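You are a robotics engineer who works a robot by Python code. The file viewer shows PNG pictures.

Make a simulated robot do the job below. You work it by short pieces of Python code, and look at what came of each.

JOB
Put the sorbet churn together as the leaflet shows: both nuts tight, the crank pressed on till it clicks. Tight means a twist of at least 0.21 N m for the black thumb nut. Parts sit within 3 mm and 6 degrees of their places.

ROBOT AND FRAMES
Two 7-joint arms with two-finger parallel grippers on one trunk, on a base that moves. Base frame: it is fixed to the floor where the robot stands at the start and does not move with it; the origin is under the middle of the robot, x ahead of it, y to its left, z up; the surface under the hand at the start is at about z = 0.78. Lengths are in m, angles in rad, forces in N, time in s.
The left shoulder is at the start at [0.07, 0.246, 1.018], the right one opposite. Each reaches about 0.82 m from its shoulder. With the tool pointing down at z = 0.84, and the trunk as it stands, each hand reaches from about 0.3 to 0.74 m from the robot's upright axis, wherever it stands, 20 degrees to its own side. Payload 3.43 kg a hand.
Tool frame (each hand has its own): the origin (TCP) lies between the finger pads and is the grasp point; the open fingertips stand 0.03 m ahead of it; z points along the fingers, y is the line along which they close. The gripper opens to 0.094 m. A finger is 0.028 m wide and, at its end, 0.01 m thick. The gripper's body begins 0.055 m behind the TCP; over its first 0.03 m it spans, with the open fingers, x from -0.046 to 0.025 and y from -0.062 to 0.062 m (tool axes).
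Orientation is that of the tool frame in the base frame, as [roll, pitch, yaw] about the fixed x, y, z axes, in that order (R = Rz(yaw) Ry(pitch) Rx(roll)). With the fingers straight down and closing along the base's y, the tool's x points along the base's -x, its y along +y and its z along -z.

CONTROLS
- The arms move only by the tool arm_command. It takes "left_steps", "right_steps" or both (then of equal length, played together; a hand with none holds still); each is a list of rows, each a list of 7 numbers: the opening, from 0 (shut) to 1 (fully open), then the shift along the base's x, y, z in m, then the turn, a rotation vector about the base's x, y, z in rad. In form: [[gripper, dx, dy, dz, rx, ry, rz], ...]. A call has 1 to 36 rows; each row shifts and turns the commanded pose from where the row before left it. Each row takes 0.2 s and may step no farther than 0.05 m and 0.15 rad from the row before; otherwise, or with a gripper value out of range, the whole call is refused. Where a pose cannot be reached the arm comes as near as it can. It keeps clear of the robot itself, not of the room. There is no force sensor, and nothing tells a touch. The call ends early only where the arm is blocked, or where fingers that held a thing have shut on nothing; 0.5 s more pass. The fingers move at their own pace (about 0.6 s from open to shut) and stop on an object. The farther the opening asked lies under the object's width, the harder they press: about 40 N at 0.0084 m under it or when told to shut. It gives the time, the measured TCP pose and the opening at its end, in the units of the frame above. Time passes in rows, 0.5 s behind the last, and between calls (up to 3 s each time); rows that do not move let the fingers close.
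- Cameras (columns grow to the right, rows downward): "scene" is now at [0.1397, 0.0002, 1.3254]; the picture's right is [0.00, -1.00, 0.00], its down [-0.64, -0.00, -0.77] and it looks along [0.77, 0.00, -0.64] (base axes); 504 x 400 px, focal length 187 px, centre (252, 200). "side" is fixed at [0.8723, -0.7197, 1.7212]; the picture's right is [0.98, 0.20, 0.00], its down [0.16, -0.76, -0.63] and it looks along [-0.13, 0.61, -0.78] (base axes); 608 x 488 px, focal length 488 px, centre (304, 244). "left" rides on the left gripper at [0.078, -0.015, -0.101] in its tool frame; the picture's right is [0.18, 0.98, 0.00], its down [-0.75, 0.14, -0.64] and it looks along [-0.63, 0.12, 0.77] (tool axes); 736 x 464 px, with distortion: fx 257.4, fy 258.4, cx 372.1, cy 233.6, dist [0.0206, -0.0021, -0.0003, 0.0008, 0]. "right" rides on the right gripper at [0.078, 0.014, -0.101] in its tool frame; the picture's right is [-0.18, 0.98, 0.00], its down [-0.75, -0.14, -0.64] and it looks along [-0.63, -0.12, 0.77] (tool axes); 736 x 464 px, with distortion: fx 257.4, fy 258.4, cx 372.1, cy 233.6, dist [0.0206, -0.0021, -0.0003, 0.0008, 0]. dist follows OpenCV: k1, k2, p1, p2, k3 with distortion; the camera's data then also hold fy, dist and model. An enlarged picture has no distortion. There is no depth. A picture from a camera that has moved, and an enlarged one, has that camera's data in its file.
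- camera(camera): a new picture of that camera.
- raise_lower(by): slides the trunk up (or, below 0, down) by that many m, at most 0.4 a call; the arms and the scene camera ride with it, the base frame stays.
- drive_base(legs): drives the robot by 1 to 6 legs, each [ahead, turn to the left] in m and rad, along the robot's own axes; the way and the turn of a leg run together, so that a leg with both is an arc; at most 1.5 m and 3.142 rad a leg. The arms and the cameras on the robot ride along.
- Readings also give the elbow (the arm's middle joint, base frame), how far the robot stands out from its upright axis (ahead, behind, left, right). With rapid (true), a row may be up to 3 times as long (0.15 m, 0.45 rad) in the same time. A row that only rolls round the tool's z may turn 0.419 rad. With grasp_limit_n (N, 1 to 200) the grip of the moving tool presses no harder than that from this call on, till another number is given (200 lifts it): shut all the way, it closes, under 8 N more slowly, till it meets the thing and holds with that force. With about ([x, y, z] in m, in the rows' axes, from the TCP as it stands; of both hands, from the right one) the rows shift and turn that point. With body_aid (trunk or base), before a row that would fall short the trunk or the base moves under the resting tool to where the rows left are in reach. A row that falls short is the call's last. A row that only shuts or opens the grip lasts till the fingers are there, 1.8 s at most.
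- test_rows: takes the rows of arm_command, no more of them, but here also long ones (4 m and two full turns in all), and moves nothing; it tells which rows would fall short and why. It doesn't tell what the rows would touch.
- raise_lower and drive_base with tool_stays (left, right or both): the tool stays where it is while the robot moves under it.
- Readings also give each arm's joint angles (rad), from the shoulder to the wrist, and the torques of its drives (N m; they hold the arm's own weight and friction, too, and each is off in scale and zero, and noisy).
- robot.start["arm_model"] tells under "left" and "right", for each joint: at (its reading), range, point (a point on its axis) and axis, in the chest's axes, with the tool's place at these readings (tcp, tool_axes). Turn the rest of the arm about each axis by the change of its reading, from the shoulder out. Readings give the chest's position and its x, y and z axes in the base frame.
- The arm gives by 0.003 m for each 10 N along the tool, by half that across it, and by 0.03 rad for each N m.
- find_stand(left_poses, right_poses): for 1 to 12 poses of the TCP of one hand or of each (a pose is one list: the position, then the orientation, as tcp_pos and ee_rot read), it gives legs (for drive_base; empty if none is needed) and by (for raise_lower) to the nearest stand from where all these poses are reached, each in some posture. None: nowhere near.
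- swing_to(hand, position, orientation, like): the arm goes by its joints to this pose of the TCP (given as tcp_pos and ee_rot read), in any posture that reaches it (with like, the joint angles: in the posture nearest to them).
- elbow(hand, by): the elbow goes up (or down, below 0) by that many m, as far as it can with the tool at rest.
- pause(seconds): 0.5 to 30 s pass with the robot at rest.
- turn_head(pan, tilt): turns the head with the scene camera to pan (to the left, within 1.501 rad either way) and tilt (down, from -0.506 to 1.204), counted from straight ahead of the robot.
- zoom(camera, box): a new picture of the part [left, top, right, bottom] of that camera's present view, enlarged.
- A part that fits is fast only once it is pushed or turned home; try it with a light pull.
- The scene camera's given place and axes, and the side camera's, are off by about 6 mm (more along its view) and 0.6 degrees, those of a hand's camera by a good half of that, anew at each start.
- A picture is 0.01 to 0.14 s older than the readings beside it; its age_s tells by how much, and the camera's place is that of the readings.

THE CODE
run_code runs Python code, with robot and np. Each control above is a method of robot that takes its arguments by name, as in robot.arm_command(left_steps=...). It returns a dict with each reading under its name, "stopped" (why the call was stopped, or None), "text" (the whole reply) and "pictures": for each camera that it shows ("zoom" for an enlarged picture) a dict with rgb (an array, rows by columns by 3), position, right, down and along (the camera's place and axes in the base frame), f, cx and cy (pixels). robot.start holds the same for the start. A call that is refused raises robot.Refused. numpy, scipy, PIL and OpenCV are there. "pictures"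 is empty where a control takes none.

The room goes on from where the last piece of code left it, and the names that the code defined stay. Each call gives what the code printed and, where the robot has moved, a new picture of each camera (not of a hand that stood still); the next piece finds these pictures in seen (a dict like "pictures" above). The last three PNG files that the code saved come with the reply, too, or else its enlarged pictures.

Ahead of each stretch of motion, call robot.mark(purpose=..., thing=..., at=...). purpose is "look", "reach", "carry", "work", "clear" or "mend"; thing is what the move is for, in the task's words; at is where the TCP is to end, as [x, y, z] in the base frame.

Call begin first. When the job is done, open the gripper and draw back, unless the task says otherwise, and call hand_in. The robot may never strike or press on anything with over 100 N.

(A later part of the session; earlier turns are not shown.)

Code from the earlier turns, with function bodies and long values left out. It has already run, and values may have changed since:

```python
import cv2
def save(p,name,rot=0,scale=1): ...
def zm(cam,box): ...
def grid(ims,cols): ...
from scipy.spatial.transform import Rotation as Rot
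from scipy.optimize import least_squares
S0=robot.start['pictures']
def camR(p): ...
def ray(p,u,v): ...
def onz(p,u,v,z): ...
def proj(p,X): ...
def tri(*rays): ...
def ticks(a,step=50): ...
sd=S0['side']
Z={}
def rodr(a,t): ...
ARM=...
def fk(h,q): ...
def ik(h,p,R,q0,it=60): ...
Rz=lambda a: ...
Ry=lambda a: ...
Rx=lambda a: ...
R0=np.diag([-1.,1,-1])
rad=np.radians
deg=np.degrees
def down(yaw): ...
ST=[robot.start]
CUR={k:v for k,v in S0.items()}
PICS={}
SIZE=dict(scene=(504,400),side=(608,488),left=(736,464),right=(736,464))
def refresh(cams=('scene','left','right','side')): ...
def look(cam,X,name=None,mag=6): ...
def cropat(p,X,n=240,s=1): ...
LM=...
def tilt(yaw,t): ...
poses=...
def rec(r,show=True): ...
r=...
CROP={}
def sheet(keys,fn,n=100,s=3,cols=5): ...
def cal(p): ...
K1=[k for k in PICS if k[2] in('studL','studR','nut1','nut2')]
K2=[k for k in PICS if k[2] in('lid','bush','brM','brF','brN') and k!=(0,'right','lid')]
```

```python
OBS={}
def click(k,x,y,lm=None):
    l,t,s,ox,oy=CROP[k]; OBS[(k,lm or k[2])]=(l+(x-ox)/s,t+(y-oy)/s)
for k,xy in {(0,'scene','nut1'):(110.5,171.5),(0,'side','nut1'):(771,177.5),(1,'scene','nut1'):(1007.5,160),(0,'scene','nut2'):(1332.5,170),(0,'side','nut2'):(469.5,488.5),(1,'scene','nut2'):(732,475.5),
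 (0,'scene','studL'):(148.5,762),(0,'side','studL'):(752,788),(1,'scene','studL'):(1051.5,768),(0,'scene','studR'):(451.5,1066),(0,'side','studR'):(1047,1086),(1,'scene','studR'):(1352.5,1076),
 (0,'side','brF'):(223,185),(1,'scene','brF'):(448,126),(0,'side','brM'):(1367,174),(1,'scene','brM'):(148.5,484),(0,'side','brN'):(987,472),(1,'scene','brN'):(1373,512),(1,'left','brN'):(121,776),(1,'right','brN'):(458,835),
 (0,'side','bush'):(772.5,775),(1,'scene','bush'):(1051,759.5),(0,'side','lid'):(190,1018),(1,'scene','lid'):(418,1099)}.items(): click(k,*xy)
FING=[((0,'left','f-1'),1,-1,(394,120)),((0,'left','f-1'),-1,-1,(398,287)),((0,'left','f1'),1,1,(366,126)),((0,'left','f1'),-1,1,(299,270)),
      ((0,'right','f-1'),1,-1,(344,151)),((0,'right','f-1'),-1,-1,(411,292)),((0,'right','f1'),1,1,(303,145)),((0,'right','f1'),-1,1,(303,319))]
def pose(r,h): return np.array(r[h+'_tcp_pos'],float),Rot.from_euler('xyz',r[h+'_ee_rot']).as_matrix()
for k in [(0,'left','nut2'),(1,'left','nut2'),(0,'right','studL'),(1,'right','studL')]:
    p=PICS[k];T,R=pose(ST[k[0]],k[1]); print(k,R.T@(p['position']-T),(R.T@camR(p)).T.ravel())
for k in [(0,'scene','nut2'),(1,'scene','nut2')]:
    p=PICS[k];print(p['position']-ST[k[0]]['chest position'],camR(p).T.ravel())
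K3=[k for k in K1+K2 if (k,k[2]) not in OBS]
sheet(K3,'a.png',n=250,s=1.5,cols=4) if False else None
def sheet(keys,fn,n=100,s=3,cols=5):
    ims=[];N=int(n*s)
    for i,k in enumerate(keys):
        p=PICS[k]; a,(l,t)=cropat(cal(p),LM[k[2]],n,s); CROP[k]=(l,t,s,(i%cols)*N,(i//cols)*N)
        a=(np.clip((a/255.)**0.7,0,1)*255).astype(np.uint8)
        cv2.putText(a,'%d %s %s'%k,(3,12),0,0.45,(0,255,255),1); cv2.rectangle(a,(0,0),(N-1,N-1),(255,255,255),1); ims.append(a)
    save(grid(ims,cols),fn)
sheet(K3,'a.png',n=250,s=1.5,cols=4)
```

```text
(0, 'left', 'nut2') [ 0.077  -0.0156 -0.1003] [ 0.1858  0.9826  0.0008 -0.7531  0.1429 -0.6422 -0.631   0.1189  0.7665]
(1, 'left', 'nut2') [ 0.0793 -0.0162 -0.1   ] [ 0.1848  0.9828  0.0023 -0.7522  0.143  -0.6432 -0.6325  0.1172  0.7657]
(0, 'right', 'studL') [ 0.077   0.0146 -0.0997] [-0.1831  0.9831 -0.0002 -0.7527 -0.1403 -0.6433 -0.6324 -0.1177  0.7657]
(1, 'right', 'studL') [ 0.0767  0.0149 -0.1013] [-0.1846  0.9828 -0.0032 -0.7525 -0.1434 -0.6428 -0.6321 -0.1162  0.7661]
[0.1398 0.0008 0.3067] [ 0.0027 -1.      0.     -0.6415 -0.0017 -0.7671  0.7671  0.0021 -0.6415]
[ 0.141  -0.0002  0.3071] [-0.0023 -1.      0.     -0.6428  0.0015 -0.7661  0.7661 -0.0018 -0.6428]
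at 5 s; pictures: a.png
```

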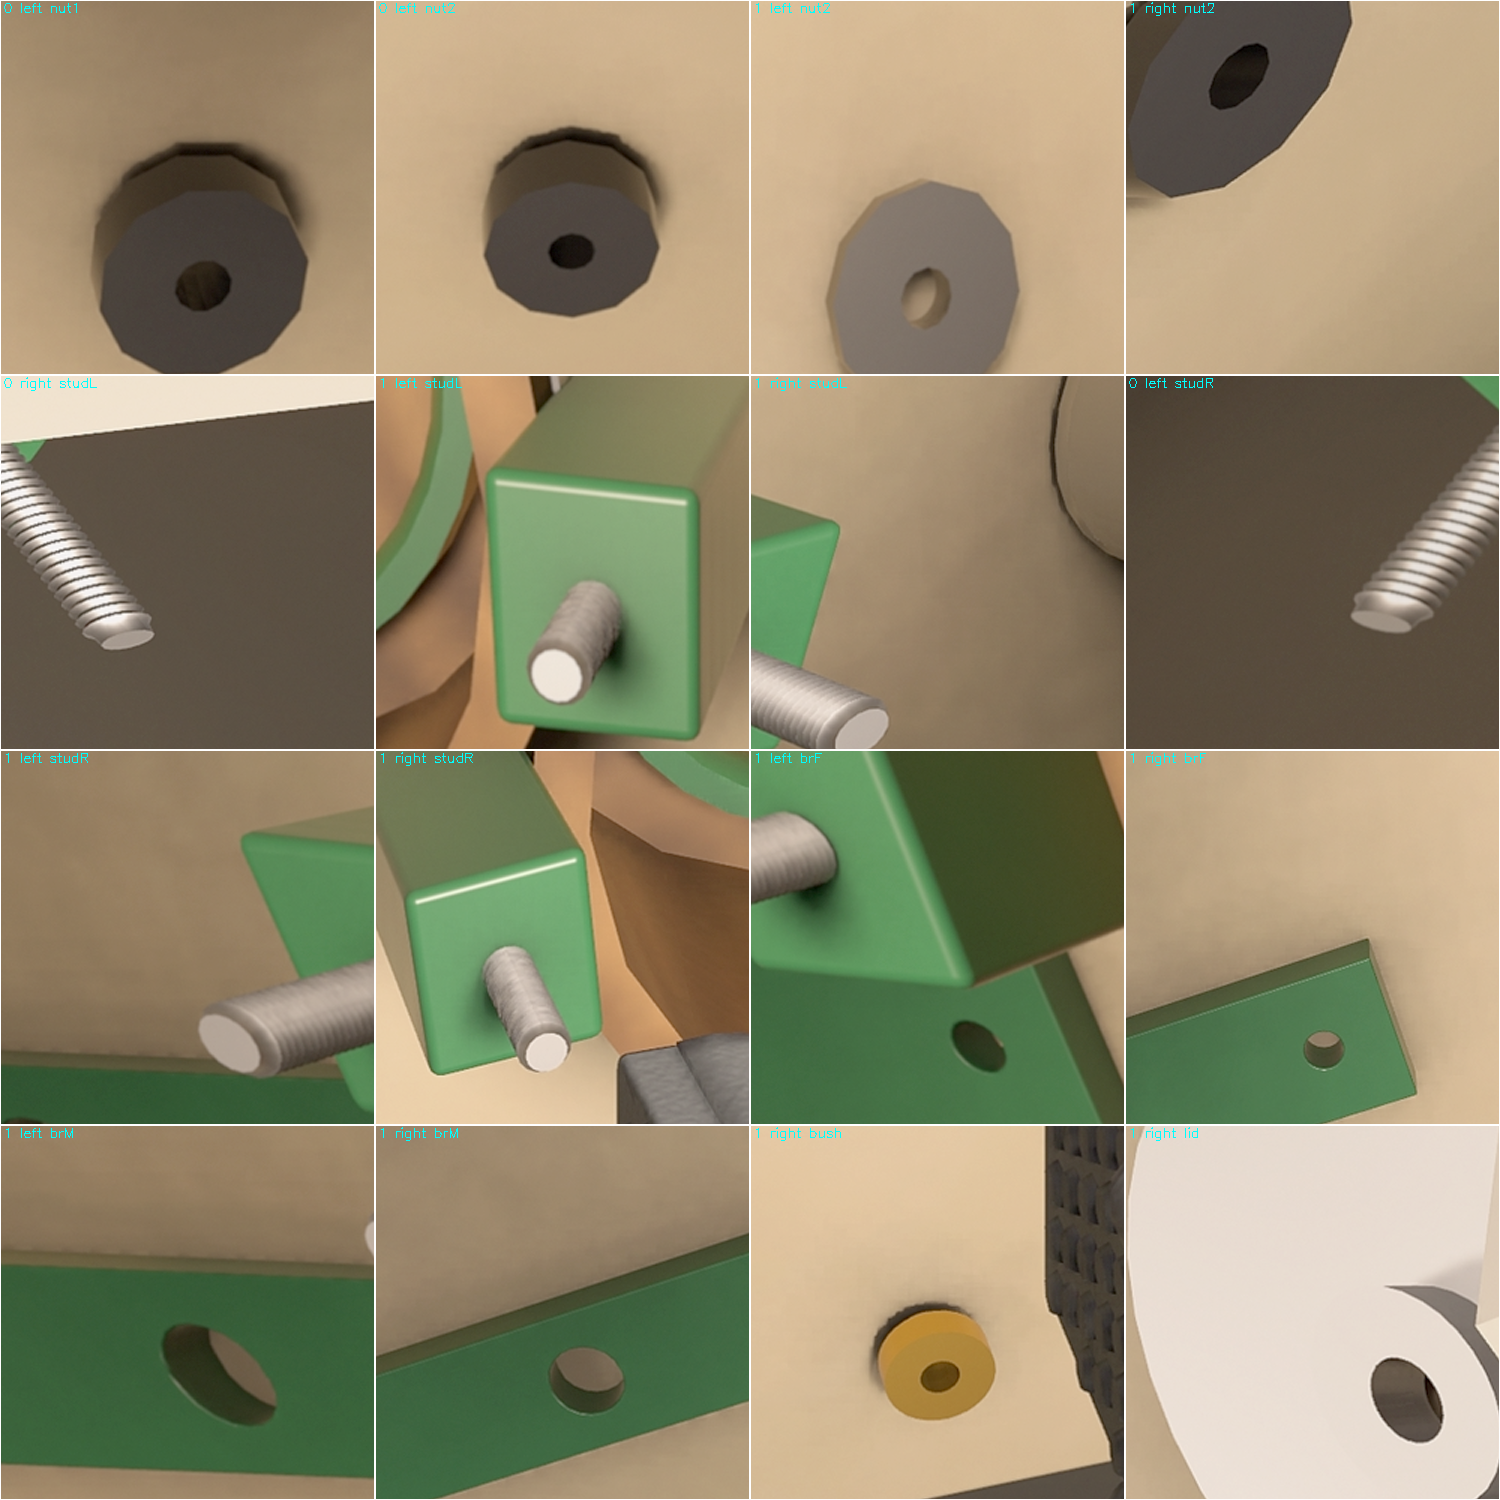

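```python
for k,xy in {(0,'left','nut1'):(203,286),(0,'left','nut2'):(571.5,251.5),(1,'left','nut2'):(926,298.5),(1,'right','nut2'):(1239.5,76.5),(0,'right','studL'):(127.5,640),(1,'left','studL'):(556.5,676),(1,'right','studL'):(862,730),(0,'left','studR'):(1381.5,622),
 (1,'left','studR'):(229.5,1043),(1,'right','studR'):(546,1052),(1,'left','brF'):(978.5,1046.5),(1,'right','brF'):(1324,1050),(1,'left','brM'):(219,1375),(1,'right','brM'):(586.5,1380.5),(1,'right','bush'):(940,1376.5),(1,'right','lid'):(1407,1400)}.items(): click(k,*xy)
def orth(M):
    U,_,V=np.linalg.svd(M); return U@V
MNT=dict(left=(np.array([.078,-.0148,-.1008]),orth(np.array([[.1846,.9828,0],[-.7529,.1414,-.6428],[-.6317,.1187,.7660]]).T)),
         right=(np.array([.078,.0143,-.1008]),orth(np.array([[-.1846,.9828,0],[-.7529,-.1414,-.6428],[-.6317,-.1187,.7660]]).T)))
def tcp_from(p,h):
    R=orth(camR(p))@MNT[h][1].T; return np.array(p['position'])-R@MNT[h][0],R
DEL={c:np.zeros(6) for c in SIZE}; DST={}
def cal(p,D=None,DS=None,cam=None):
    D=DEL if D is None else D; DS=DST if DS is None else DS
    c=cam or p['cam']; d=D[c]+DS.get((p.get('st'),c),0)
    R=p.get('_R')
    if R is None: R=p['_R']=orth(camR(p))
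    R2=R@cv2.Rodrigues(d[3:])[0]; q=dict(p); q['position']=np.array(p['position'])+R@d[:3]; q['right'],q['down'],q['along']=R2.T
    return q
SAMEZ=[('studL','studR'),('nut1','nut2'),('brF','brN'),('brM','brN')]
def BA(sp=0.0002,sr=0.0003,verbose=True):
    global DEL,DST
    names=sorted({l for _,l in OBS}); cams=list(SIZE); sts=sorted({(k[0],k[1]) for k,_ in OBS if k[1]!='side'})
    def un(x):
        D={c:x[6*i:6*i+6] for i,c in enumerate(cams)}; o=24
        DS={s:x[o+6*i:o+6*i+6] for i,s in enumerate(sts)}; o+=6*len(sts)
        return D,DS,{n:x[o+3*i:o+3*i+3] for i,n in enumerate(names)},x[-3:]
    def res(x,det=False):
        D,DS,P,f=un(x); r=[]
        for (k,l),uv in OBS.items(): r.append((proj(cal(PICS[k],D,DS),P[l])[0]-uv)/(0.5 if k[1] in('side','scene') else 0.8))
        n1=len(r)
        for k,sx,sy,uv in FING:
            p=PICS[k];T,R=tcp_from(p,k[1]); r.append((proj(cal(p,D,{}),T+R@[sx*(.0135+f[0]),sy*(.047+f[1]),.0295+f[2]])[0]-uv)/3)
        if det: return r[:n1],r[n1:]
        for c in cams: r.append(D[c]/(np.r_[[.005,.005,.008],[.008]*3] if c in('side','scene') else np.r_[[.003,.003,.005],[.005]*3]))
        for s in sts: r.append(DS[s]/np.r_[[sp]*3,[sr]*3])
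        r.append(f/[.001,.0005,.001]); r.append([(P[a][2]-P[b][2])/1e-4 for a,b in SAMEZ if a in P and b in P])
        return np.concatenate(r)
    x0=np.concatenate([DEL[c] for c in cams]+[DST.get(s,np.zeros(6)) for s in sts]+[LM[n] for n in names]+[np.zeros(3)])
    s=least_squares(res,x0,x_scale=0.001,loss='soft_l1',f_scale=2.5,max_nfev=30)
    DEL,DST,P,f=un(s.x); sig=un(np.sqrt(np.diag(np.linalg.pinv(s.jac.T@s.jac))))
    for n in names: LM[n]=P[n].copy()
    print('cost',s.cost,'n',len(s.fun)-len(x0),'f',f*1e3)
    if verbose:
        for c in cams: print(c,(DEL[c]*1e3).round(2),'+-',(sig[0][c]*1e3).round(2))
        for n in names: print(n,P[n],(sig[2][n]*1e3).round(2))
        a,b=res(s.x,True)
        for k,e in zip(OBS,a):
            if np.abs(e).max()>2.5: print('  res',k,e.round(1))
        print('fing',np.array(b).round(1).ravel())
        print('maxstate',max(np.abs(v[:3]).max() for v in DST.values())*1e3,max(np.abs(v[3:]).max() for v in DST.values())*1e3)
BA(0.00005,0.00008); BA()
```

```text
cost 42.84557891409971 n 73 f [-0.0393 -0.211  -0.614 ]
scene [-0.98 -1.   14.41  8.51  1.76  5.28] +- [0.76 1.01 1.28 1.04 1.29 0.52]
side [ 1.94 -1.41  6.9  -0.   11.57  4.23] +- [1.3  1.37 1.48 0.99 1.02 0.88]
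left [-0.05 -1.7   2.25 -6.54  2.56  3.09] +- [0.26 0.67 1.35 0.7  1.05 0.46]
right [ 3.19 -4.6   0.51  3.6   2.91  4.77] +- [0.29 0.68 1.35 0.73 1.15 0.52]
brF [ 0.7999 -0.2111  0.7899] [0.74 0.51 1.42]
brM [ 0.8145 -0.314   0.7899] [0.75 0.58 1.42]
brN [ 0.8292 -0.4168  0.7899] [0.78 0.68 1.42]
bush [ 0.9473 -0.0798  0.799 ] [0.79 0.56 1.47]
lid [ 0.5182 -0.405   0.8068] [0.79 0.53 1.44]
nut1 [0.5108 0.2543 0.7957] [0.71 0.33 1.36]
nut2 [0.6185 0.2323 0.7958] [0.71 0.36 1.36]
studL [0.6946 0.1033 0.9899] [0.69 0.27 1.34]
studR [ 0.7114 -0.1038  0.9899] [0.71 0.27 1.35]
  res ((0, 'right', 'studL'), 'studL') [-0.9  2.6]
  res ((1, 'left', 'studR'), 'studR') [0.3 3.3]
  res ((1, 'right', 'studR'), 'studR') [ 0.1 -2.5]
fing [-0.6 -1.3 -0.4  0.1  0.1 -2.1 -0.1 -1.1  0.6  1.2  1.3  1.7  0.4  1.8  0.4 -1. ]
maxstate 0.049720111448446014 0.03747351822308864
cost 27.391917189761493 n 73 f [-0.0386 -0.0879 -0.5582]
scene [-0.48 -1.13 14.16  7.67  0.91  4.64] +- [0.8  1.04 1.31 1.18 1.36 0.75]
side [ 3.   -1.91  7.05 -0.43 10.07  4.25] +- [1.46 1.41 1.57 1.   1.21 1.08]
left [-0.11 -1.52  1.79 -4.06  2.97  2.2 ] +- [0.26 0.67 1.39 1.13 1.1  0.74]
right [ 3.33 -4.32  0.38  3.98  2.84  3.64] +- [0.3  0.68 1.39 1.05 1.23 0.72]
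brF [ 0.7994 -0.211   0.79  ] [0.89 0.57 1.51]
brM [ 0.8141 -0.314   0.7899] [0.92 0.66 1.51]
brN [ 0.8288 -0.4168  0.7899] [0.96 0.77 1.51]
bush [ 0.9466 -0.0797  0.7987] [0.96 0.62 1.57]
lid [ 0.5179 -0.4053  0.8071] [0.9  0.63 1.52]
nut1 [0.5098 0.254  0.7956] [0.8  0.4  1.47]
nut2 [0.6175 0.2321 0.7956] [0.82 0.4  1.47]
studL [0.6941 0.1032 0.9899] [0.77 0.31 1.4 ]
studR [ 0.711  -0.1038  0.9899] [0.79 0.32 1.4 ]
fing [-0.3 -0.7 -0.3  0.5 -0.1 -1.4 -0.1 -0.6  0.3  0.6  0.9  1.2  0.3  1.3  0.3 -1.5]
maxstate 0.48851669128398006 0.2844273581874962
at 5 s; pictures: none, as the robot has not moved
```

```python
C=(LM['studL']+LM['studR'])/2; print(C)
LM['ring']=np.r_[C[:2],.8]; LM['can']=np.array([.72,.34,.90])
look('left',LM['ring'],'ring',mag=3.5);look('right',LM['ring'],'ring',mag=4);look('scene',LM['ring']+[0,0,.04],'ring',mag=5)
look('left',LM['can']-[0,0,.02],'can',mag=4.5);look('scene',LM['can'],'can',mag=6);look('side',LM['can']-[0,0,.04],'can',mag=6)
save(grid([ticks(PICS[(1,c,'ring')]) for c in ['left','right','scene']]+[ticks(PICS[(1,c,'can')]) for c in ['left','scene','side']],2),'a.png')
```

```text
[ 0.7025 -0.0003  0.9899]
at 5 s; pictures: a.png
```

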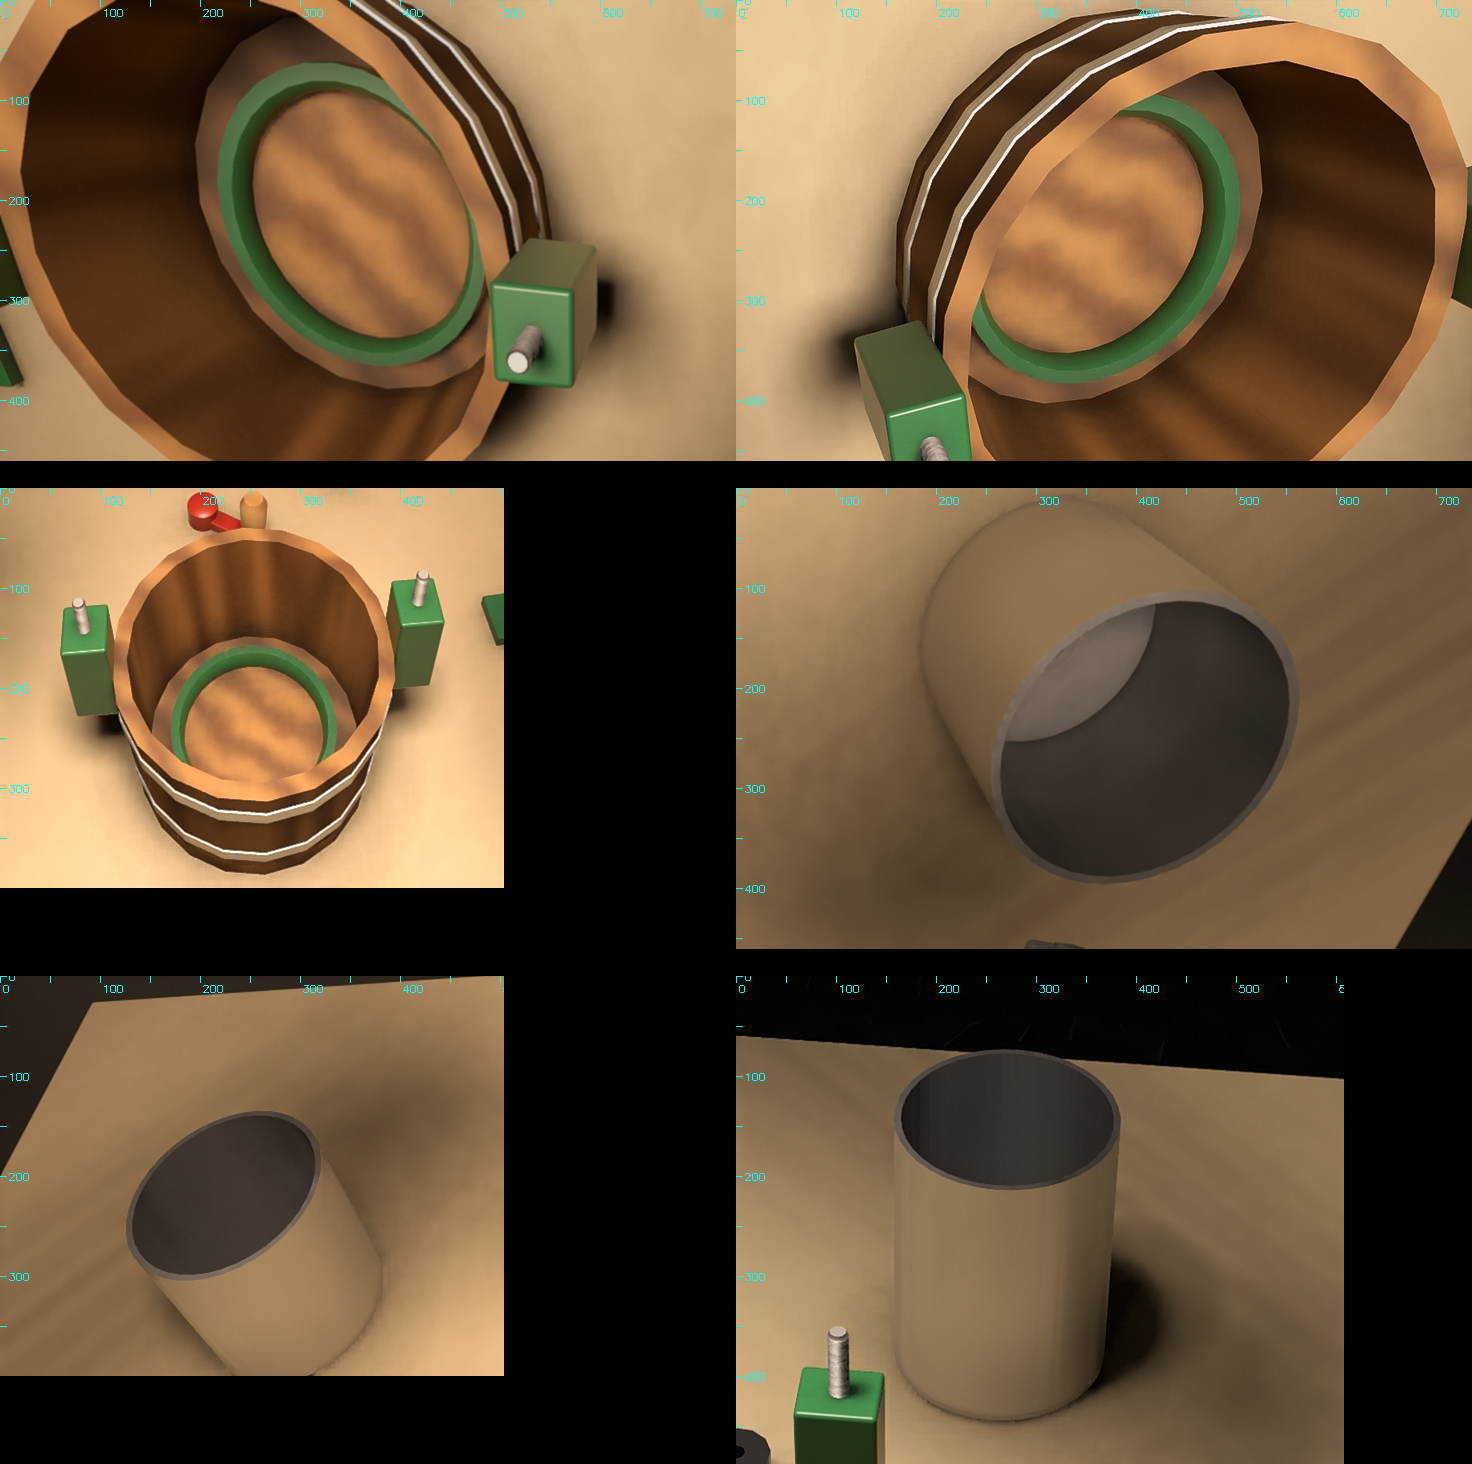

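```python
from scipy.ndimage import map_coordinates,gaussian_filter
def circ(c,r,n=72,N=None):
    t=np.linspace(0,2*np.pi,n,endpoint=False); P=np.c_[np.cos(t),np.sin(t),0*t]*r
    if N is not None:
        N=np.array(N)/np.linalg.norm(N); ax=np.cross([0,0,1],N); s=np.linalg.norm(ax)
        if s>1e-9: P=P@rodr(ax/s,np.arctan2(s,N[2])).T
    return np.array(c)+P
def fitc(views,c0,r0,fixr=None,fixz=None):
    # views: list of (calibrated pic, pts)
    def res(x):
        o=[]
        for p,pts in views:
            for u,v in pts: o.append((np.linalg.norm(onz(p,u,v,x[2])[:2]-x[:2])-x[3])*1e3)
        if fixr: o.append((x[3]-fixr)*1e6)
        if fixz: o.append((x[2]-fixz)*1e6)
        return np.array(o)
    s=least_squares(res,np.r_[c0[:2],fixz or c0[2],fixr or r0],x_scale=1e-3,loss='soft_l1',f_scale=0.2)
    return s.x[:3],s.x[3],float(np.median(np.abs(s.fun)))
def edges(p,c,r,w=3,n=72,N=None,thr=4,sel=None):
    uv=proj(p,circ(c,r,n,N)); t=np.roll(uv,-1,0)-np.roll(uv,1,0); nr=np.c_[t[:,1],-t[:,0]]; nr/=np.linalg.norm(nr,axis=1)[:,None]
    im=gaussian_filter(p['rgb'].astype(float),(0.7,0.7,0)); s=np.arange(-w,w+.01,.25); out=[];H,W=im.shape[:2]
    for i,(a,b) in enumerate(zip(uv,nr)):
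        if sel is not None and not sel(i*360/n): continue
        if not(w+2<a[0]<W-w-2 and w+2<a[1]<H-w-2): continue
        q=a+s[:,None]*b; pr=np.stack([map_coordinates(im[...,k],[q[:,1]-.5,q[:,0]-.5],order=1) for k in range(3)],1)
        g=gaussian_filter(np.linalg.norm(np.gradient(pr,axis=0),axis=1)*4,1.5); j=g.argmax()
        if g[j]>thr and 0<j<len(s)-1: out.append(q[j])
    return out
def refine(ps,c,r,w=2.5,**kw):
    for _ in range(2): c,r,e=fitc([(p,edges(p,c,r,w)) for p in ps],c,r,**kw)
    return c,r,e
def draw(p,curves,s=1,g=1):
    a=np.ascontiguousarray((np.clip((p['rgb']/255.)**g,0,1)*255).astype(np.uint8))
    if s!=1: a=cv2.resize(a,None,fx=s,fy=s,interpolation=cv2.INTER_CUBIC)
    cols=[(0,255,255),(255,0,255),(255,255,0),(255,0,0),(0,128,255)]
    for i,X in enumerate(curves):
        for u,v in proj(p,X)*s:
            if abs(u)<5000 and abs(v)<5000: cv2.circle(a,(int(u),int(v)),1,cols[i%5],-1)
    return a
P=lambda *k:cal(PICS[k])
v=[(P(1,'left','can'),[(1290-736,705-488),(1185-736,601-488),(1000-736,775-488),(1105-736,877-488)]),(P(1,'scene','can'),[(131,1228-976),(317,1160-976),(260,1115-976),(187,1275-976)]),(P(1,'side','can'),[(901-736,1117-976),(1114-736,1121-976),(1005-736,1053-976),(1010-736,1186-976)])]
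c,r,e=fitc(v,[.72,.34,.92],.047); print(c,r,e); c,r,e=refine([a for a,_ in v],c,r,w=2); print('can inner',c,r,e); CAN=c
print('can outer',refine([a for a,_ in v],c,r+.003,w=1.5))
v=[(P(1,'left','ring'),[(233,180),(318,79),(385,353),(470,290),(270,285)]),(P(1,'right','ring'),[(1224-736,210),(1070-736,371),(1135-736,110),(1175-736,322)]),(P(1,'scene','ring'),[(252,653-488),(179,735-488),(327,728-488)])]
c,r,e=fitc(v,C,.055); print(c,r,e); ring=refine([a for a,_ in v]+[cal(dict(Z['tub'],cam='side'))],c,r); print('ring top inner',ring)
v=[(P(1,'left','ring'),[(253,180),(335,91),(392,337),(472,245),(290,280)]),(P(1,'right','ring'),[(1203-736,205),(1062-736,352),(1130-736,116),(1160-736,303)]),(P(1,'scene','ring'),[(252,667-488),(185,738-488),(322,735-488)])]
c,r,e=fitc(v,C,.05); print(c,r,e); ringb=refine([a for a,_ in v]+[cal(dict(Z['tub'],cam='side'))],c,r); print('ring bottom inner',ringb)
print('rim',fitc([(cal(dict(Z['tub'],cam='side')),np.array([(208,385),(940,372),(612,82),(645,618),(315,158),(845,530)])/2),(P(1,'scene','ring'),[(113,670-488),(394,655-488),(240,528-488),(268,801-488)])],C,.09))
save(grid([draw(P(1,c,'ring'),[circ(*ring[:2]),circ(*ringb[:2])]) for c in ['left','right']],2),'a.png')
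```

```text
[0.7194 0.3423 0.9131] 0.04709950422996672 0.09063512654959235
can inner [0.7193 0.3422 0.9131] 0.04684258603795133 0.13109880758770814
can outer (array([0.7193, 0.3421, 0.9131]), np.float64(0.04991048701851855), 0.132592924587404)
[ 0.6643 -0.0195  1.3007] 0.18250639967274163 0.33941880589954954
numpy/_core/fromnumeric.py:3860: RuntimeWarning: Mean of empty slice.
  return _methods._mean(a, axis=axis, dtype=dtype,
numpy/_core/_methods.py:144: RuntimeWarning: invalid value encountered in scalar divide
  ret = ret.dtype.type(ret / rcount)
ring top inner (array([ 0.6642, -0.0212,  1.3009]), np.float64(0.18259010900995576), nan)
[ 0.6616 -0.0191  1.2995] 0.1806948779822238 0.22828276392058977
ring bottom inner (array([ 0.6614, -0.0193,  1.2994]), np.float64(0.18081978916194769), 6.612368708136529e-07)
rim (array([ 0.7032, -0.0007,  0.918 ]), np.float64(0.09161314458160578), 0.3520667489190013)
at 5 s; pictures: a.png
```

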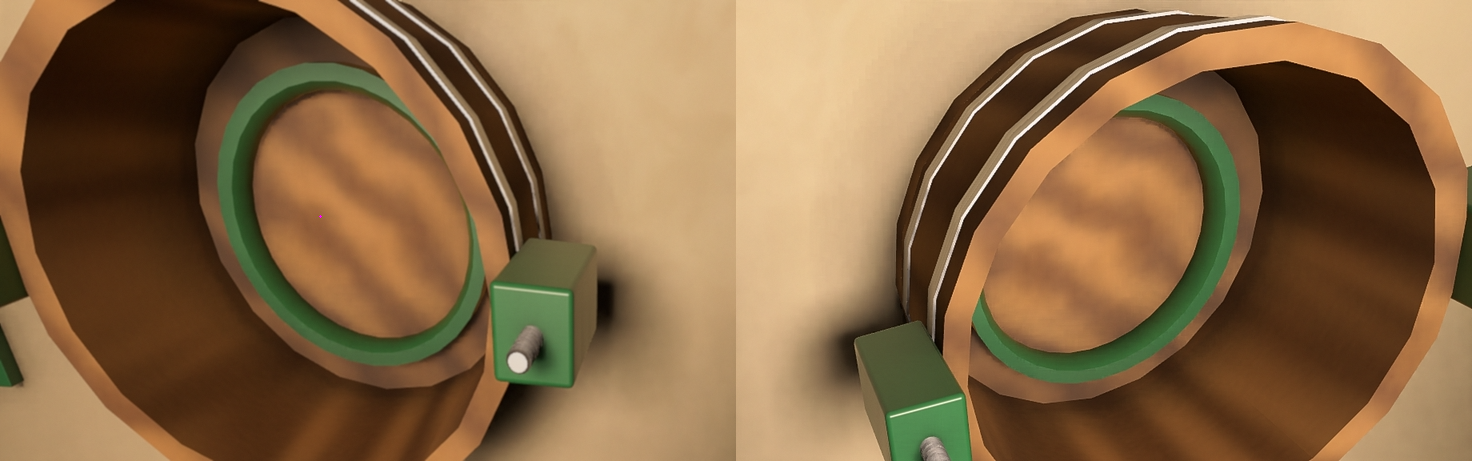

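```python
v=[(P(1,'left','ring'),[(233,180),(318,79),(385,353),(470,290),(270,285)]),(P(1,'right','ring'),[(1224-736,210),(1070-736,371),(1135-736,110),(1175-736,322)]),(P(1,'scene','ring'),[(252,653-488),(179,735-488),(327,728-488)])]
c,r,e=fitc(v,[*C[:2],.81],.055); print(c,r,e); ring=refine([a for a,_ in v]+[cal(dict(Z['tub'],cam='side'))],c,r); print('ring top inner',ring)
v=[(P(1,'left','ring'),[(253,180),(335,91),(392,337),(472,245),(290,280)]),(P(1,'right','ring'),[(1203-736,205),(1062-736,352),(1130-736,116),(1160-736,303)]),(P(1,'scene','ring'),[(252,667-488),(185,738-488),(322,735-488)])]
c,r,e=fitc(v,[*C[:2],.79],.05); print(c,r,e); ringb=refine([a for a,_ in v]+[cal(dict(Z['tub'],cam='side'))],c,r); print('ring bottom inner',ringb)
save(grid([draw(P(1,c,'ring'),[circ(*ring[:2]),circ(*ringb[:2])]) for c in ['left','right']],2),'a.png')
print('dtop',tri(ray(P(0,'left','dtop'),357,290),ray(P(0,'side','dtop'),312,734.5-488),ray(P(0,'scene','dtop'),240,1170-976)))
print('dshoulder',tri(ray(P(0,'left','dtop'),380,241),ray(P(0,'side','dtop'),279,732.5-488),ray(P(0,'scene','dtop'),231,1191-976)))
print('dbot',tri(ray(P(0,'left','dbot'),1077-736,318),ray(P(0,'side','dbot'),1040-736,733-488),ray(P(0,'scene','dbot'),968-736,1170-976)))
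print('crossbar far top corner +y',tri(ray(P(0,'left','dtop'),582,211),ray(P(0,'side','dtop'),279,676-488),ray(P(0,'scene','dtop'),134,1219-976)))
print('crossbar near top corner +y',tri(ray(P(0,'left','dtop'),599,178),ray(P(0,'side','dtop'),259,675-488),ray(P(0,'scene','dtop'),128,1229-976)))
print('crossbar far top corner -y',tri(ray(P(0,'side','dtop'),242,807-488),ray(P(0,'scene','dtop'),321,1206-976)))
print('blade top end',onz(P(0,'side','dtop'),140,659-488,.807),onz(P(0,'side','dtop'),105,768-488,.807))
print('post',tri(ray(cal(dict(Z['sc1'],cam='scene',st=0)),74,122),ray(cal(dict(Z['sd1'],cam='side')),326,92)))
print('leafTL',tri(ray(cal(S0['scene'],cam='scene'),200,197),ray(cal(sd,cam='side'),211,119),ray(cal(CUR['scene'],cam='scene'),184,344.5)),onz(cal(CUR['scene'],cam='scene'),387,325,1.045))
```

```text
[0.704  0.0003 0.8081] 0.054017938472407684 0.2399236370695737
ring top inner (array([ 0.7036, -0.0001,  0.8098]), np.float64(0.05374471894391785), 0.12444775918585976)
[0.7038 0.     0.7946] 0.04999998860884582 0.13412458434598415
ring bottom inner (array([ 0.7038, -0.0001,  0.7943]), np.float64(0.05041877270569635), 0.15898357385012163)
dtop (array([0.5523, 0.369 , 0.7959]), [0.0004, 0.0001, 0.0005])
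dshoulder (array([0.5367, 0.3666, 0.7969]), [0.0006, 0.0003, 0.0003])
dbot (array([0.353 , 0.3515, 0.7969]), [0.0004, 0.0002, 0.0001])
crossbar far top corner +y (array([0.5233, 0.4172, 0.7897]), [0.0003, 0.0003, 0.0001])
crossbar near top corner +y (array([0.5139, 0.4146, 0.7917]), [0.0008, 0.0009, 0.0012])
crossbar far top corner -y (array([0.5308, 0.3158, 0.7911]), [0.0005, 0.0005])
blade top end [0.4598 0.3949 0.807 ] [0.4662 0.3129 0.807 ]
post (array([0.6941, 0.1036, 0.96  ]), [0.0002, 0.0002])
leafTL (array([0.4992, 0.1299, 1.0422]), [0.0054, 0.0016, 0.0042]) [ 0.5283 -0.2825  1.045 ]
at 5 s; pictures: a.png
```

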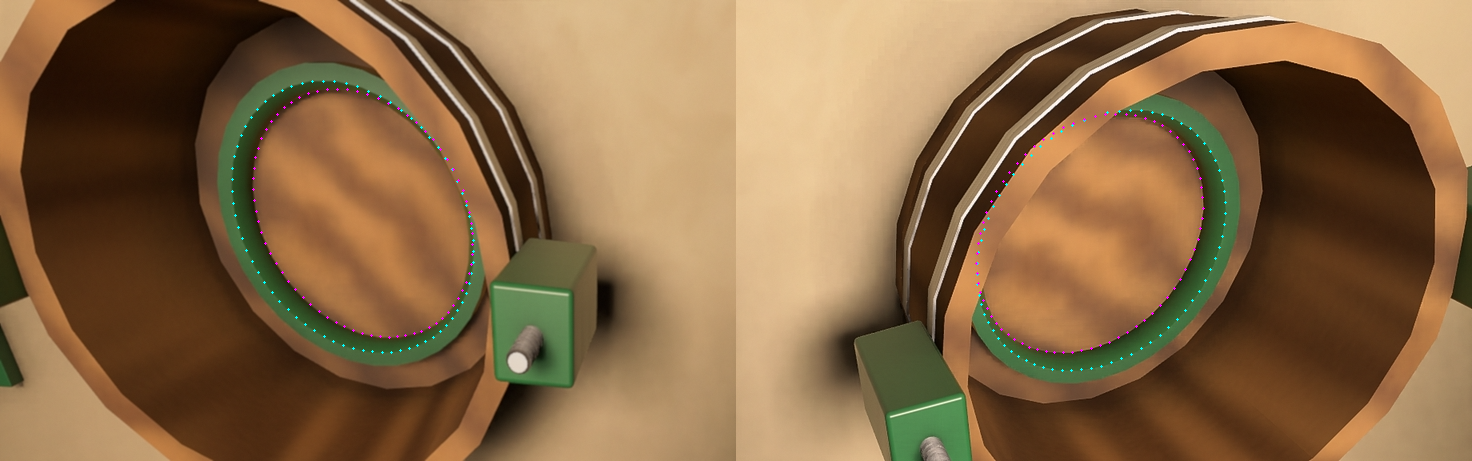

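```python
GRIP=dict(left=1.,right=1.)
def now(h): return tcp_from(CUR[h],h)
def rv(R): return Rot.from_matrix(R).as_rotvec()
def ex(v): return Rot.from_rotvec(v).as_matrix()
def W(p=None,R=None,g=None,v=0.04,w=0.13,r=0.04): return dict(p=p,R=R,g=g,v=v,w=w,r=r)
def dense(h,wps,start=None):
    p,R=start or now(h); g=GRIP[h]; K=[(p,R,g)]
    for w in wps:
        p=p if w['p'] is None else np.array(w['p'],float); R=R if w['R'] is None else w['R']; g=g if w['g'] is None else w['g']; K.append((p,R,g))
    def at(i,s):
        a,b=K[i],K[i+1]; return a[0]+(b[0]-a[0])*s,ex(rv(b[1]@a[1].T)*s)@a[1],a[2]+(b[2]-a[2])*s
    def mix(a,b,s): return a[0]+(b[0]-a[0])*s,ex(rv(b[1]@a[1].T)*s)@a[1],a[2]+(b[2]-a[2])*s
    L=[max(np.linalg.norm(K[i+1][0]-K[i][0]),1e-6) for i in range(len(wps))]
    out=[(K[0],wps[0]['v'],wps[0]['w'])]; s0=0
    for i,w in enumerate(wps):
        s1=1 if i==len(wps)-1 else 1-min(w['r']/L[i],.5)
        for s in np.linspace(s0,s1,40)[1:]: out.append((at(i,s),w['v'],w['w']))
        if i<len(wps)-1:
            s0=min(w['r']/L[i+1],.5); A,B,Cc=at(i,s1),K[i+1],at(i+1,s0); w2=wps[i+1]
            for s in np.linspace(0,1,30)[1:]: out.append((mix(mix(A,B,s),mix(B,Cc,s),s),w['v']+(w2['v']-w['v'])*s,w['w']+(w2['w']-w['w'])*s))
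    cost=np.cumsum([0]+[max(np.linalg.norm(b[0][0]-a[0][0])/b[1],np.linalg.norm(rv(b[0][1]@a[0][1].T))/b[2],1e-7) for a,b in zip(out,out[1:])])
    return [o[0] for o in out],cost,mix
def sample(d,n):
    pts,cost,mix=d; wt=np.ones(n)
    if n>=4: wt[0]=wt[-1]=.35; wt[1]=wt[-2]=.8
    elif n==3: wt[0]=wt[-1]=.6
    ss=np.cumsum(wt)/wt.sum()*cost[-1]; rows=[];prev=pts[0];ps=[]
    for s in ss:
        j=min(max(np.searchsorted(cost,s),1),len(cost)-1); c=mix(pts[j-1],pts[j],np.clip((s-cost[j-1])/(cost[j]-cost[j-1]),0,1))
        rows.append([float(np.clip(c[2],0,1))]+list(map(float,c[0]-prev[0]))+list(map(float,rv(c[1]@prev[1].T)))); prev=c; ps.append(c)
    return rows,ps
AIM={}
def plan(start={},**hs):
    ds={h:dense(h,w,start.get(h)) for h,w in hs.items()}; c=max(d[1][-1] for d in ds.values()); n=int(np.ceil(c+1.7)) if c>2.2 else int(np.ceil(c))
    o={}
    for h,d in ds.items(): o[h+'_steps'],ps=sample(d,n); AIM[h]=ps[-1][:2]
    return o
def eul(R): return deg(Rot.from_matrix(R@R0.T).as_euler('xyz')).round(2)
def report(r,hs):
    print('stopped:',r['stopped'],'t',r['clock'],'chest z',r['chest position'][2])
    for h in hs:
        p,R=now(h); print(h,'tcp',p,'rpy',eul(R),'read',r[h+'_tcp_pos'],'w',r[h+'_gripper_width'])
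        if h in AIM: print('   err mm',((p-AIM[h][0])*1e3).round(2),'deg',deg(rv(R@AIM[h][1].T)).round(2))
        print('   q',r[h+'_joint angles'],'tq',r[h+'_joint torques'],'el',r[h+'_elbow'])
def go(pl,quiet=False,**kw):
    n=len(next(iter(pl.values())))
    for i in range(0,n,36):
        r=robot.arm_command(**{k:v[i:i+36] for k,v in pl.items()},**kw)
        if r['stopped']: print(r['text']); break
    for k,v in pl.items(): GRIP[k[:-6]]=v[-1][0]
    ST.append(r); CUR.update(r['pictures']); refresh([c for c in SIZE if c not in r['pictures']]); r['cur']=dict(CUR)
    if not quiet: report(r,[k[:-6] for k in pl])
    return r
def test(pl):
    print(len(next(iter(pl.values()))),'rows:',robot.test_rows(**{k:v[:36] for k,v in pl.items()})['text'])
def testw(h,wps):
    p,R=now(h);rows=[]
    for w in wps:
        p2=p if w['p'] is None else np.array(w['p'],float);R2=R if w['R'] is None else w['R']
        rows.append([GRIP[h]]+list(map(float,p2-p))+list(map(float,rv(R2@R.T))));p,R=p2,R2
    print(robot.test_rows(**{h+'_steps':rows})['text'])
TUB=np.array([.7033,-.0002,0])
Rc=down(-60); dcan=-Rc[:,1]*0.0475
gcan=np.r_[(CAN+dcan)[:2],CAN[2]+0.005]; print(gcan)
up=lambda z:np.array([0,0,z])
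testw('left',[W(gcan+up(.06),Rc),W(gcan),W(gcan+up(.24)),W(TUB+dcan+up(1.16)),W(TUB+dcan+up(.932)),W(TUB+dcan+up(1.08)),W([.6,.36,1.05],tilt(5,-25)),W([.5,.364,.81],tilt(5,-45)),W([.5,.364,.95],tilt(5,-45)),W([.62,.3,1.16],tilt(5,45)),W([.7,0,1.16]),W([.7,0,.95])])
testw('right',[W([.518,-.42,1.1],down(-10)),W([.518,-.405,.82]),W([.55,-.405,1.0]),W([.7,-.3,1.08]),W([.7,0,1.08]),W([.7,0,.96])])
```

```text
[0.6782 0.3185 0.9181]
left hand would fall short: row 10, 11 (row 10: joint 4 at its end (1 is at the shoulder); short by 0.104 m and 0.663 rad; another posture of the arm reaches the last pose; with body_aid the robot looks for a place from which the rows are in reach)
right hand would fall short: row 1, 2 (row 1: joint 1, 7 at its end (1 is at the shoulder); short by 0.141 m and 0.07 rad; another posture of the arm reaches the last pose; with body_aid the robot looks for a place from which the rows are in reach)
at 5 s; pictures: scene, side
```

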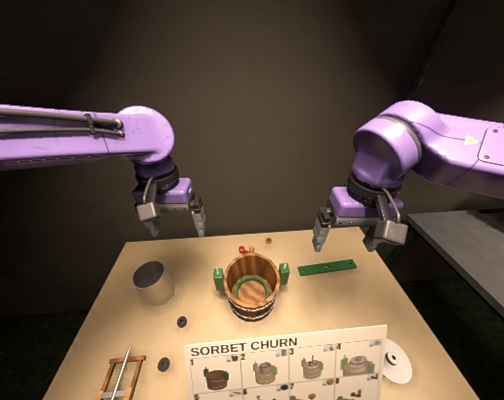

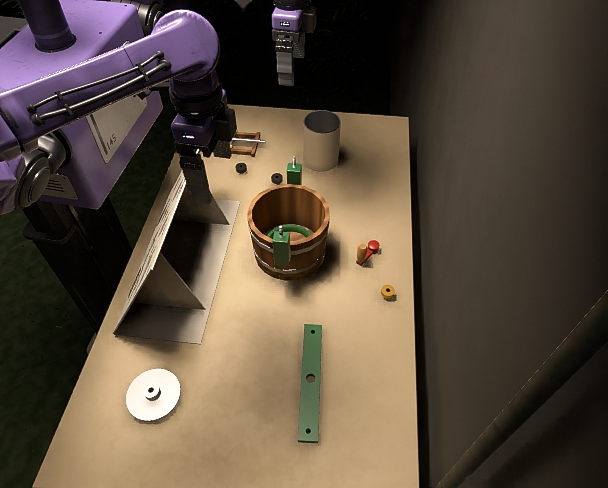

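```python
for y in [-25,-35,-45,-60,-140]:
    print(y,end=' ');testw('right',[W([.56,-.41,1.12],down(y)),W([.518,-.405,.92]),W([.518,-.405,.82]),W([.55,-.42,1.0]),W([.7,-.3,1.08]),W([.7,0,1.08]),W([.7,0,.96])])
print(tri(ray(P(0,'scene','leafBR'),*proj(PICS[(0,'scene','leafBR')],onz(S0['scene'],361,298,.78))[0]),ray(cal(sd,cam='side'),116,333)))
print(tri(ray(cal(CUR['scene'],cam='scene'),387,325),ray(cal(CUR['right'],cam='right'),221,25),ray(cal(dict(Z['base'],cam='side')),428/1.5,252/1.5)))
```

```text
-25 right hand would fall short: row 1, 2 (row 1: joint 1, 7 at its end (1 is at the shoulder); short by 0.085 m and 0.14 rad; another posture of the arm reaches the last pose; with body_aid the robot looks for a place from which the rows are in reach)
-35 every row is in reach
-45 every row is in reach
-60 every row is in reach
-140 every row is in reach
(array([ 0.381 , -0.2946,  0.78  ]), [0.005, 0.005])
(array([ 0.5295, -0.2843,  1.0417]), [0.0004, 0.0004, 0.0])
at 5 s; pictures: scene, side
```

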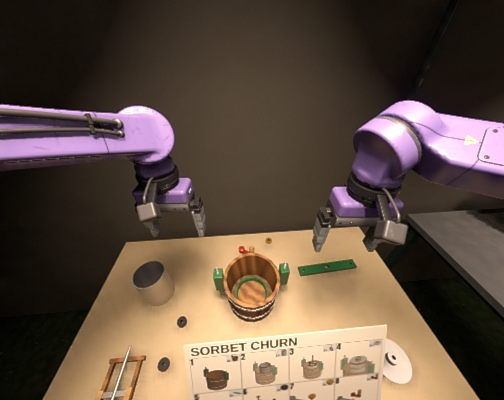

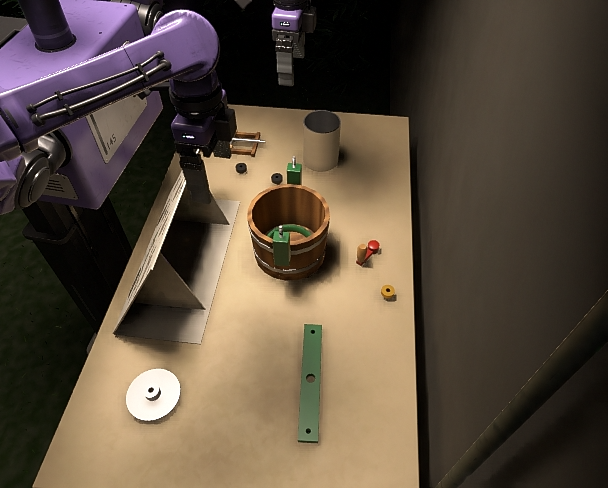

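```python
pl=plan(left=[W(gcan+up(.09),Rc,g=.3)],right=[W([.56,-.41,1.12],down(-38),g=.6)])
test(pl)
robot.mark(purpose='reach',thing='can',at=list(gcan))
r=go(pl)
```

```text
10 rows: every row is in reach
stopped: None t 7.6 chest z 1.1987
left tcp [0.6758 0.3196 1.0104] rpy [  0.17  -0.27 -59.89] read [0.6763, 0.3216, 1.0089] w 0.028
   err mm [-2.37  1.13  2.35] deg [-0.15 -0.28  0.11]
   q [2.63, 1.066, 0.358, 2.072, -0.867, -1.403, 0.019] tq [10.28, -5.75, 5.87, -2.36, -0.08, -0.09, 0.01] el [0.4096, 0.4939, 1.3169]
right tcp [ 0.5578 -0.4114  1.1194] rpy [  0.17  -0.26 -38.12] read [0.5561, -0.4128, 1.1214] w 0.0578
   err mm [-2.22 -1.45 -0.59] deg [-0.03 -0.31 -0.12]
   q [2.07, 1.815, 1.51, 2.283, 0.721, 2.573, -3.011] tq [3.96, -4.77, 7.76, -0.63, -0.16, 0.23, -0.08] el [0.2725, -0.5377, 1.1771]
at 8 s; pictures: scene, right, left, side
```

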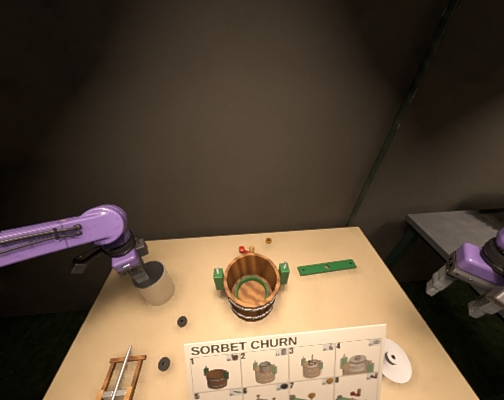

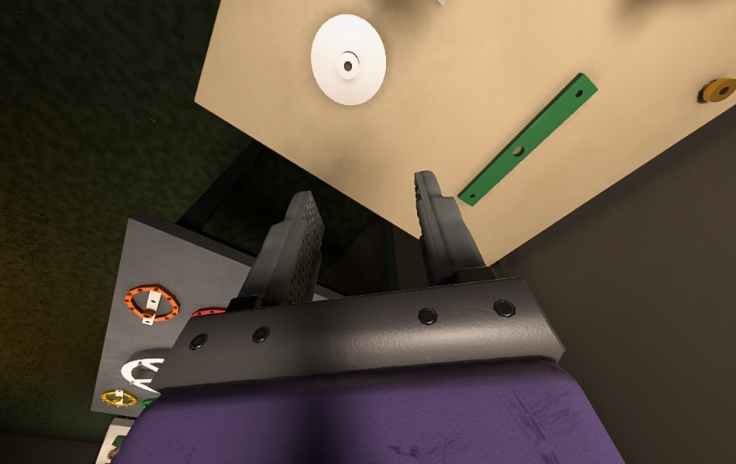

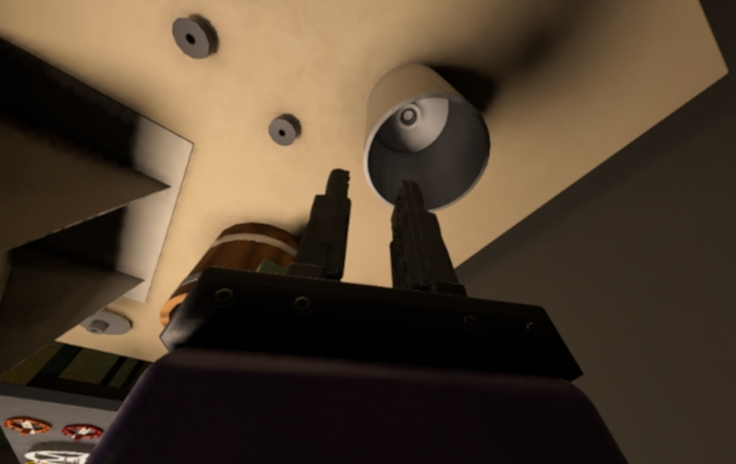

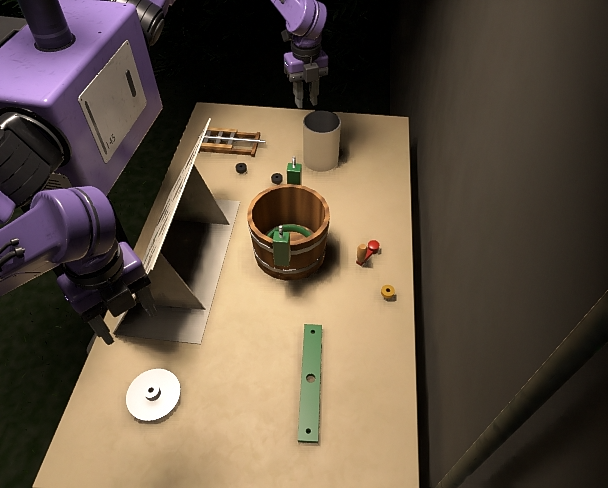

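```python
def lookset(d):
    ks=[]
    for cam,names in d.items():
        for n in names: look(cam,LM[n],n); ks.append((len(ST)-1,cam,n))
    return ks
K=lookset(dict(scene=['studL','studR','nut1','lid','bush'],left=['nut1','nut2'],right=['lid','brM','brF','brN','bush']))
sheet(K,'a.png',n=150,s=2.5,cols=4)
LM['sock']=np.r_[CAN[:2],.79]
look('left',LM['sock'],'sock');look('left',CAN,'can',mag=3.2);look('right',LM['lid']-up(.01),'lidall',mag=4.5)
save(grid([ticks(draw(PICS[(2,'left','sock')],[],g=.7)),ticks(draw(P(2,'left','can'),[circ(CAN,.047)],g=.7)),ticks(PICS[(2,'right','lidall')]),ticks(PICS[(2,'right','bush')])],2),'b.png')
for s in [1,2]: print(PICS[(s,'scene','lid')]['position'],camR(PICS[(s,'scene','lid')]).T.ravel())
print(r['text'])
```

```text
[ 0.3832 -0.0012  1.5048] [-0.0023 -1.      0.     -0.6428  0.0015 -0.7661  0.7661 -0.0018 -0.6428]
[ 0.3808 -0.0013  1.5056] [-0.0023 -1.     -0.0001 -0.6415  0.0016 -0.7671  0.7671 -0.0017 -0.6415]
clock: 7.6
left_tcp_pos: [0.6763, 0.3216, 1.0089]
left_ee_rot: [3.137, 0.006, 2.098]
left_gripper_width: 0.028
left_joint angles: [2.63, 1.066, 0.358, 2.072, -0.867, -1.403, 0.019]
left_joint torques: [10.28, -5.75, 5.87, -2.36, -0.08, -0.09, 0.01]
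left_elbow: [0.4096, 0.4939, 1.3169]
right_tcp_pos: [0.5561, -0.4128, 1.1214]
right_ee_rot: [3.14, 0.004, 2.474]
right_gripper_width: 0.0578
right_joint angles: [2.07, 1.815, 1.51, 2.283, 0.721, 2.573, -3.011]
right_joint torques: [3.96, -4.77, 7.76, -0.63, -0.16, 0.23, -0.08]
right_elbow: [0.2725, -0.5377, 1.1771]
left joints allow a turn about the tool's z of: [3.142, -4.538]
right joints allow a turn about the tool's z of: [6.109, 0.0]
trunk travel left (down, up): [-0.778, 0.062]
robot x, y, heading: [0.2409, 0.0022, -0.005]
stands out: [0.492, 0.272, 0.574, 0.599]
chest position: [0.2408, -0.0015, 1.1987]
chest axes: [[1.0, -0.005, -0.0001], [0.005, 1.0, 0.0001], [0.0001, -0.0001, 1.0]]
head pan, tilt: [0.003, 0.696]
at 8 s; pictures: a.png, b.png
```

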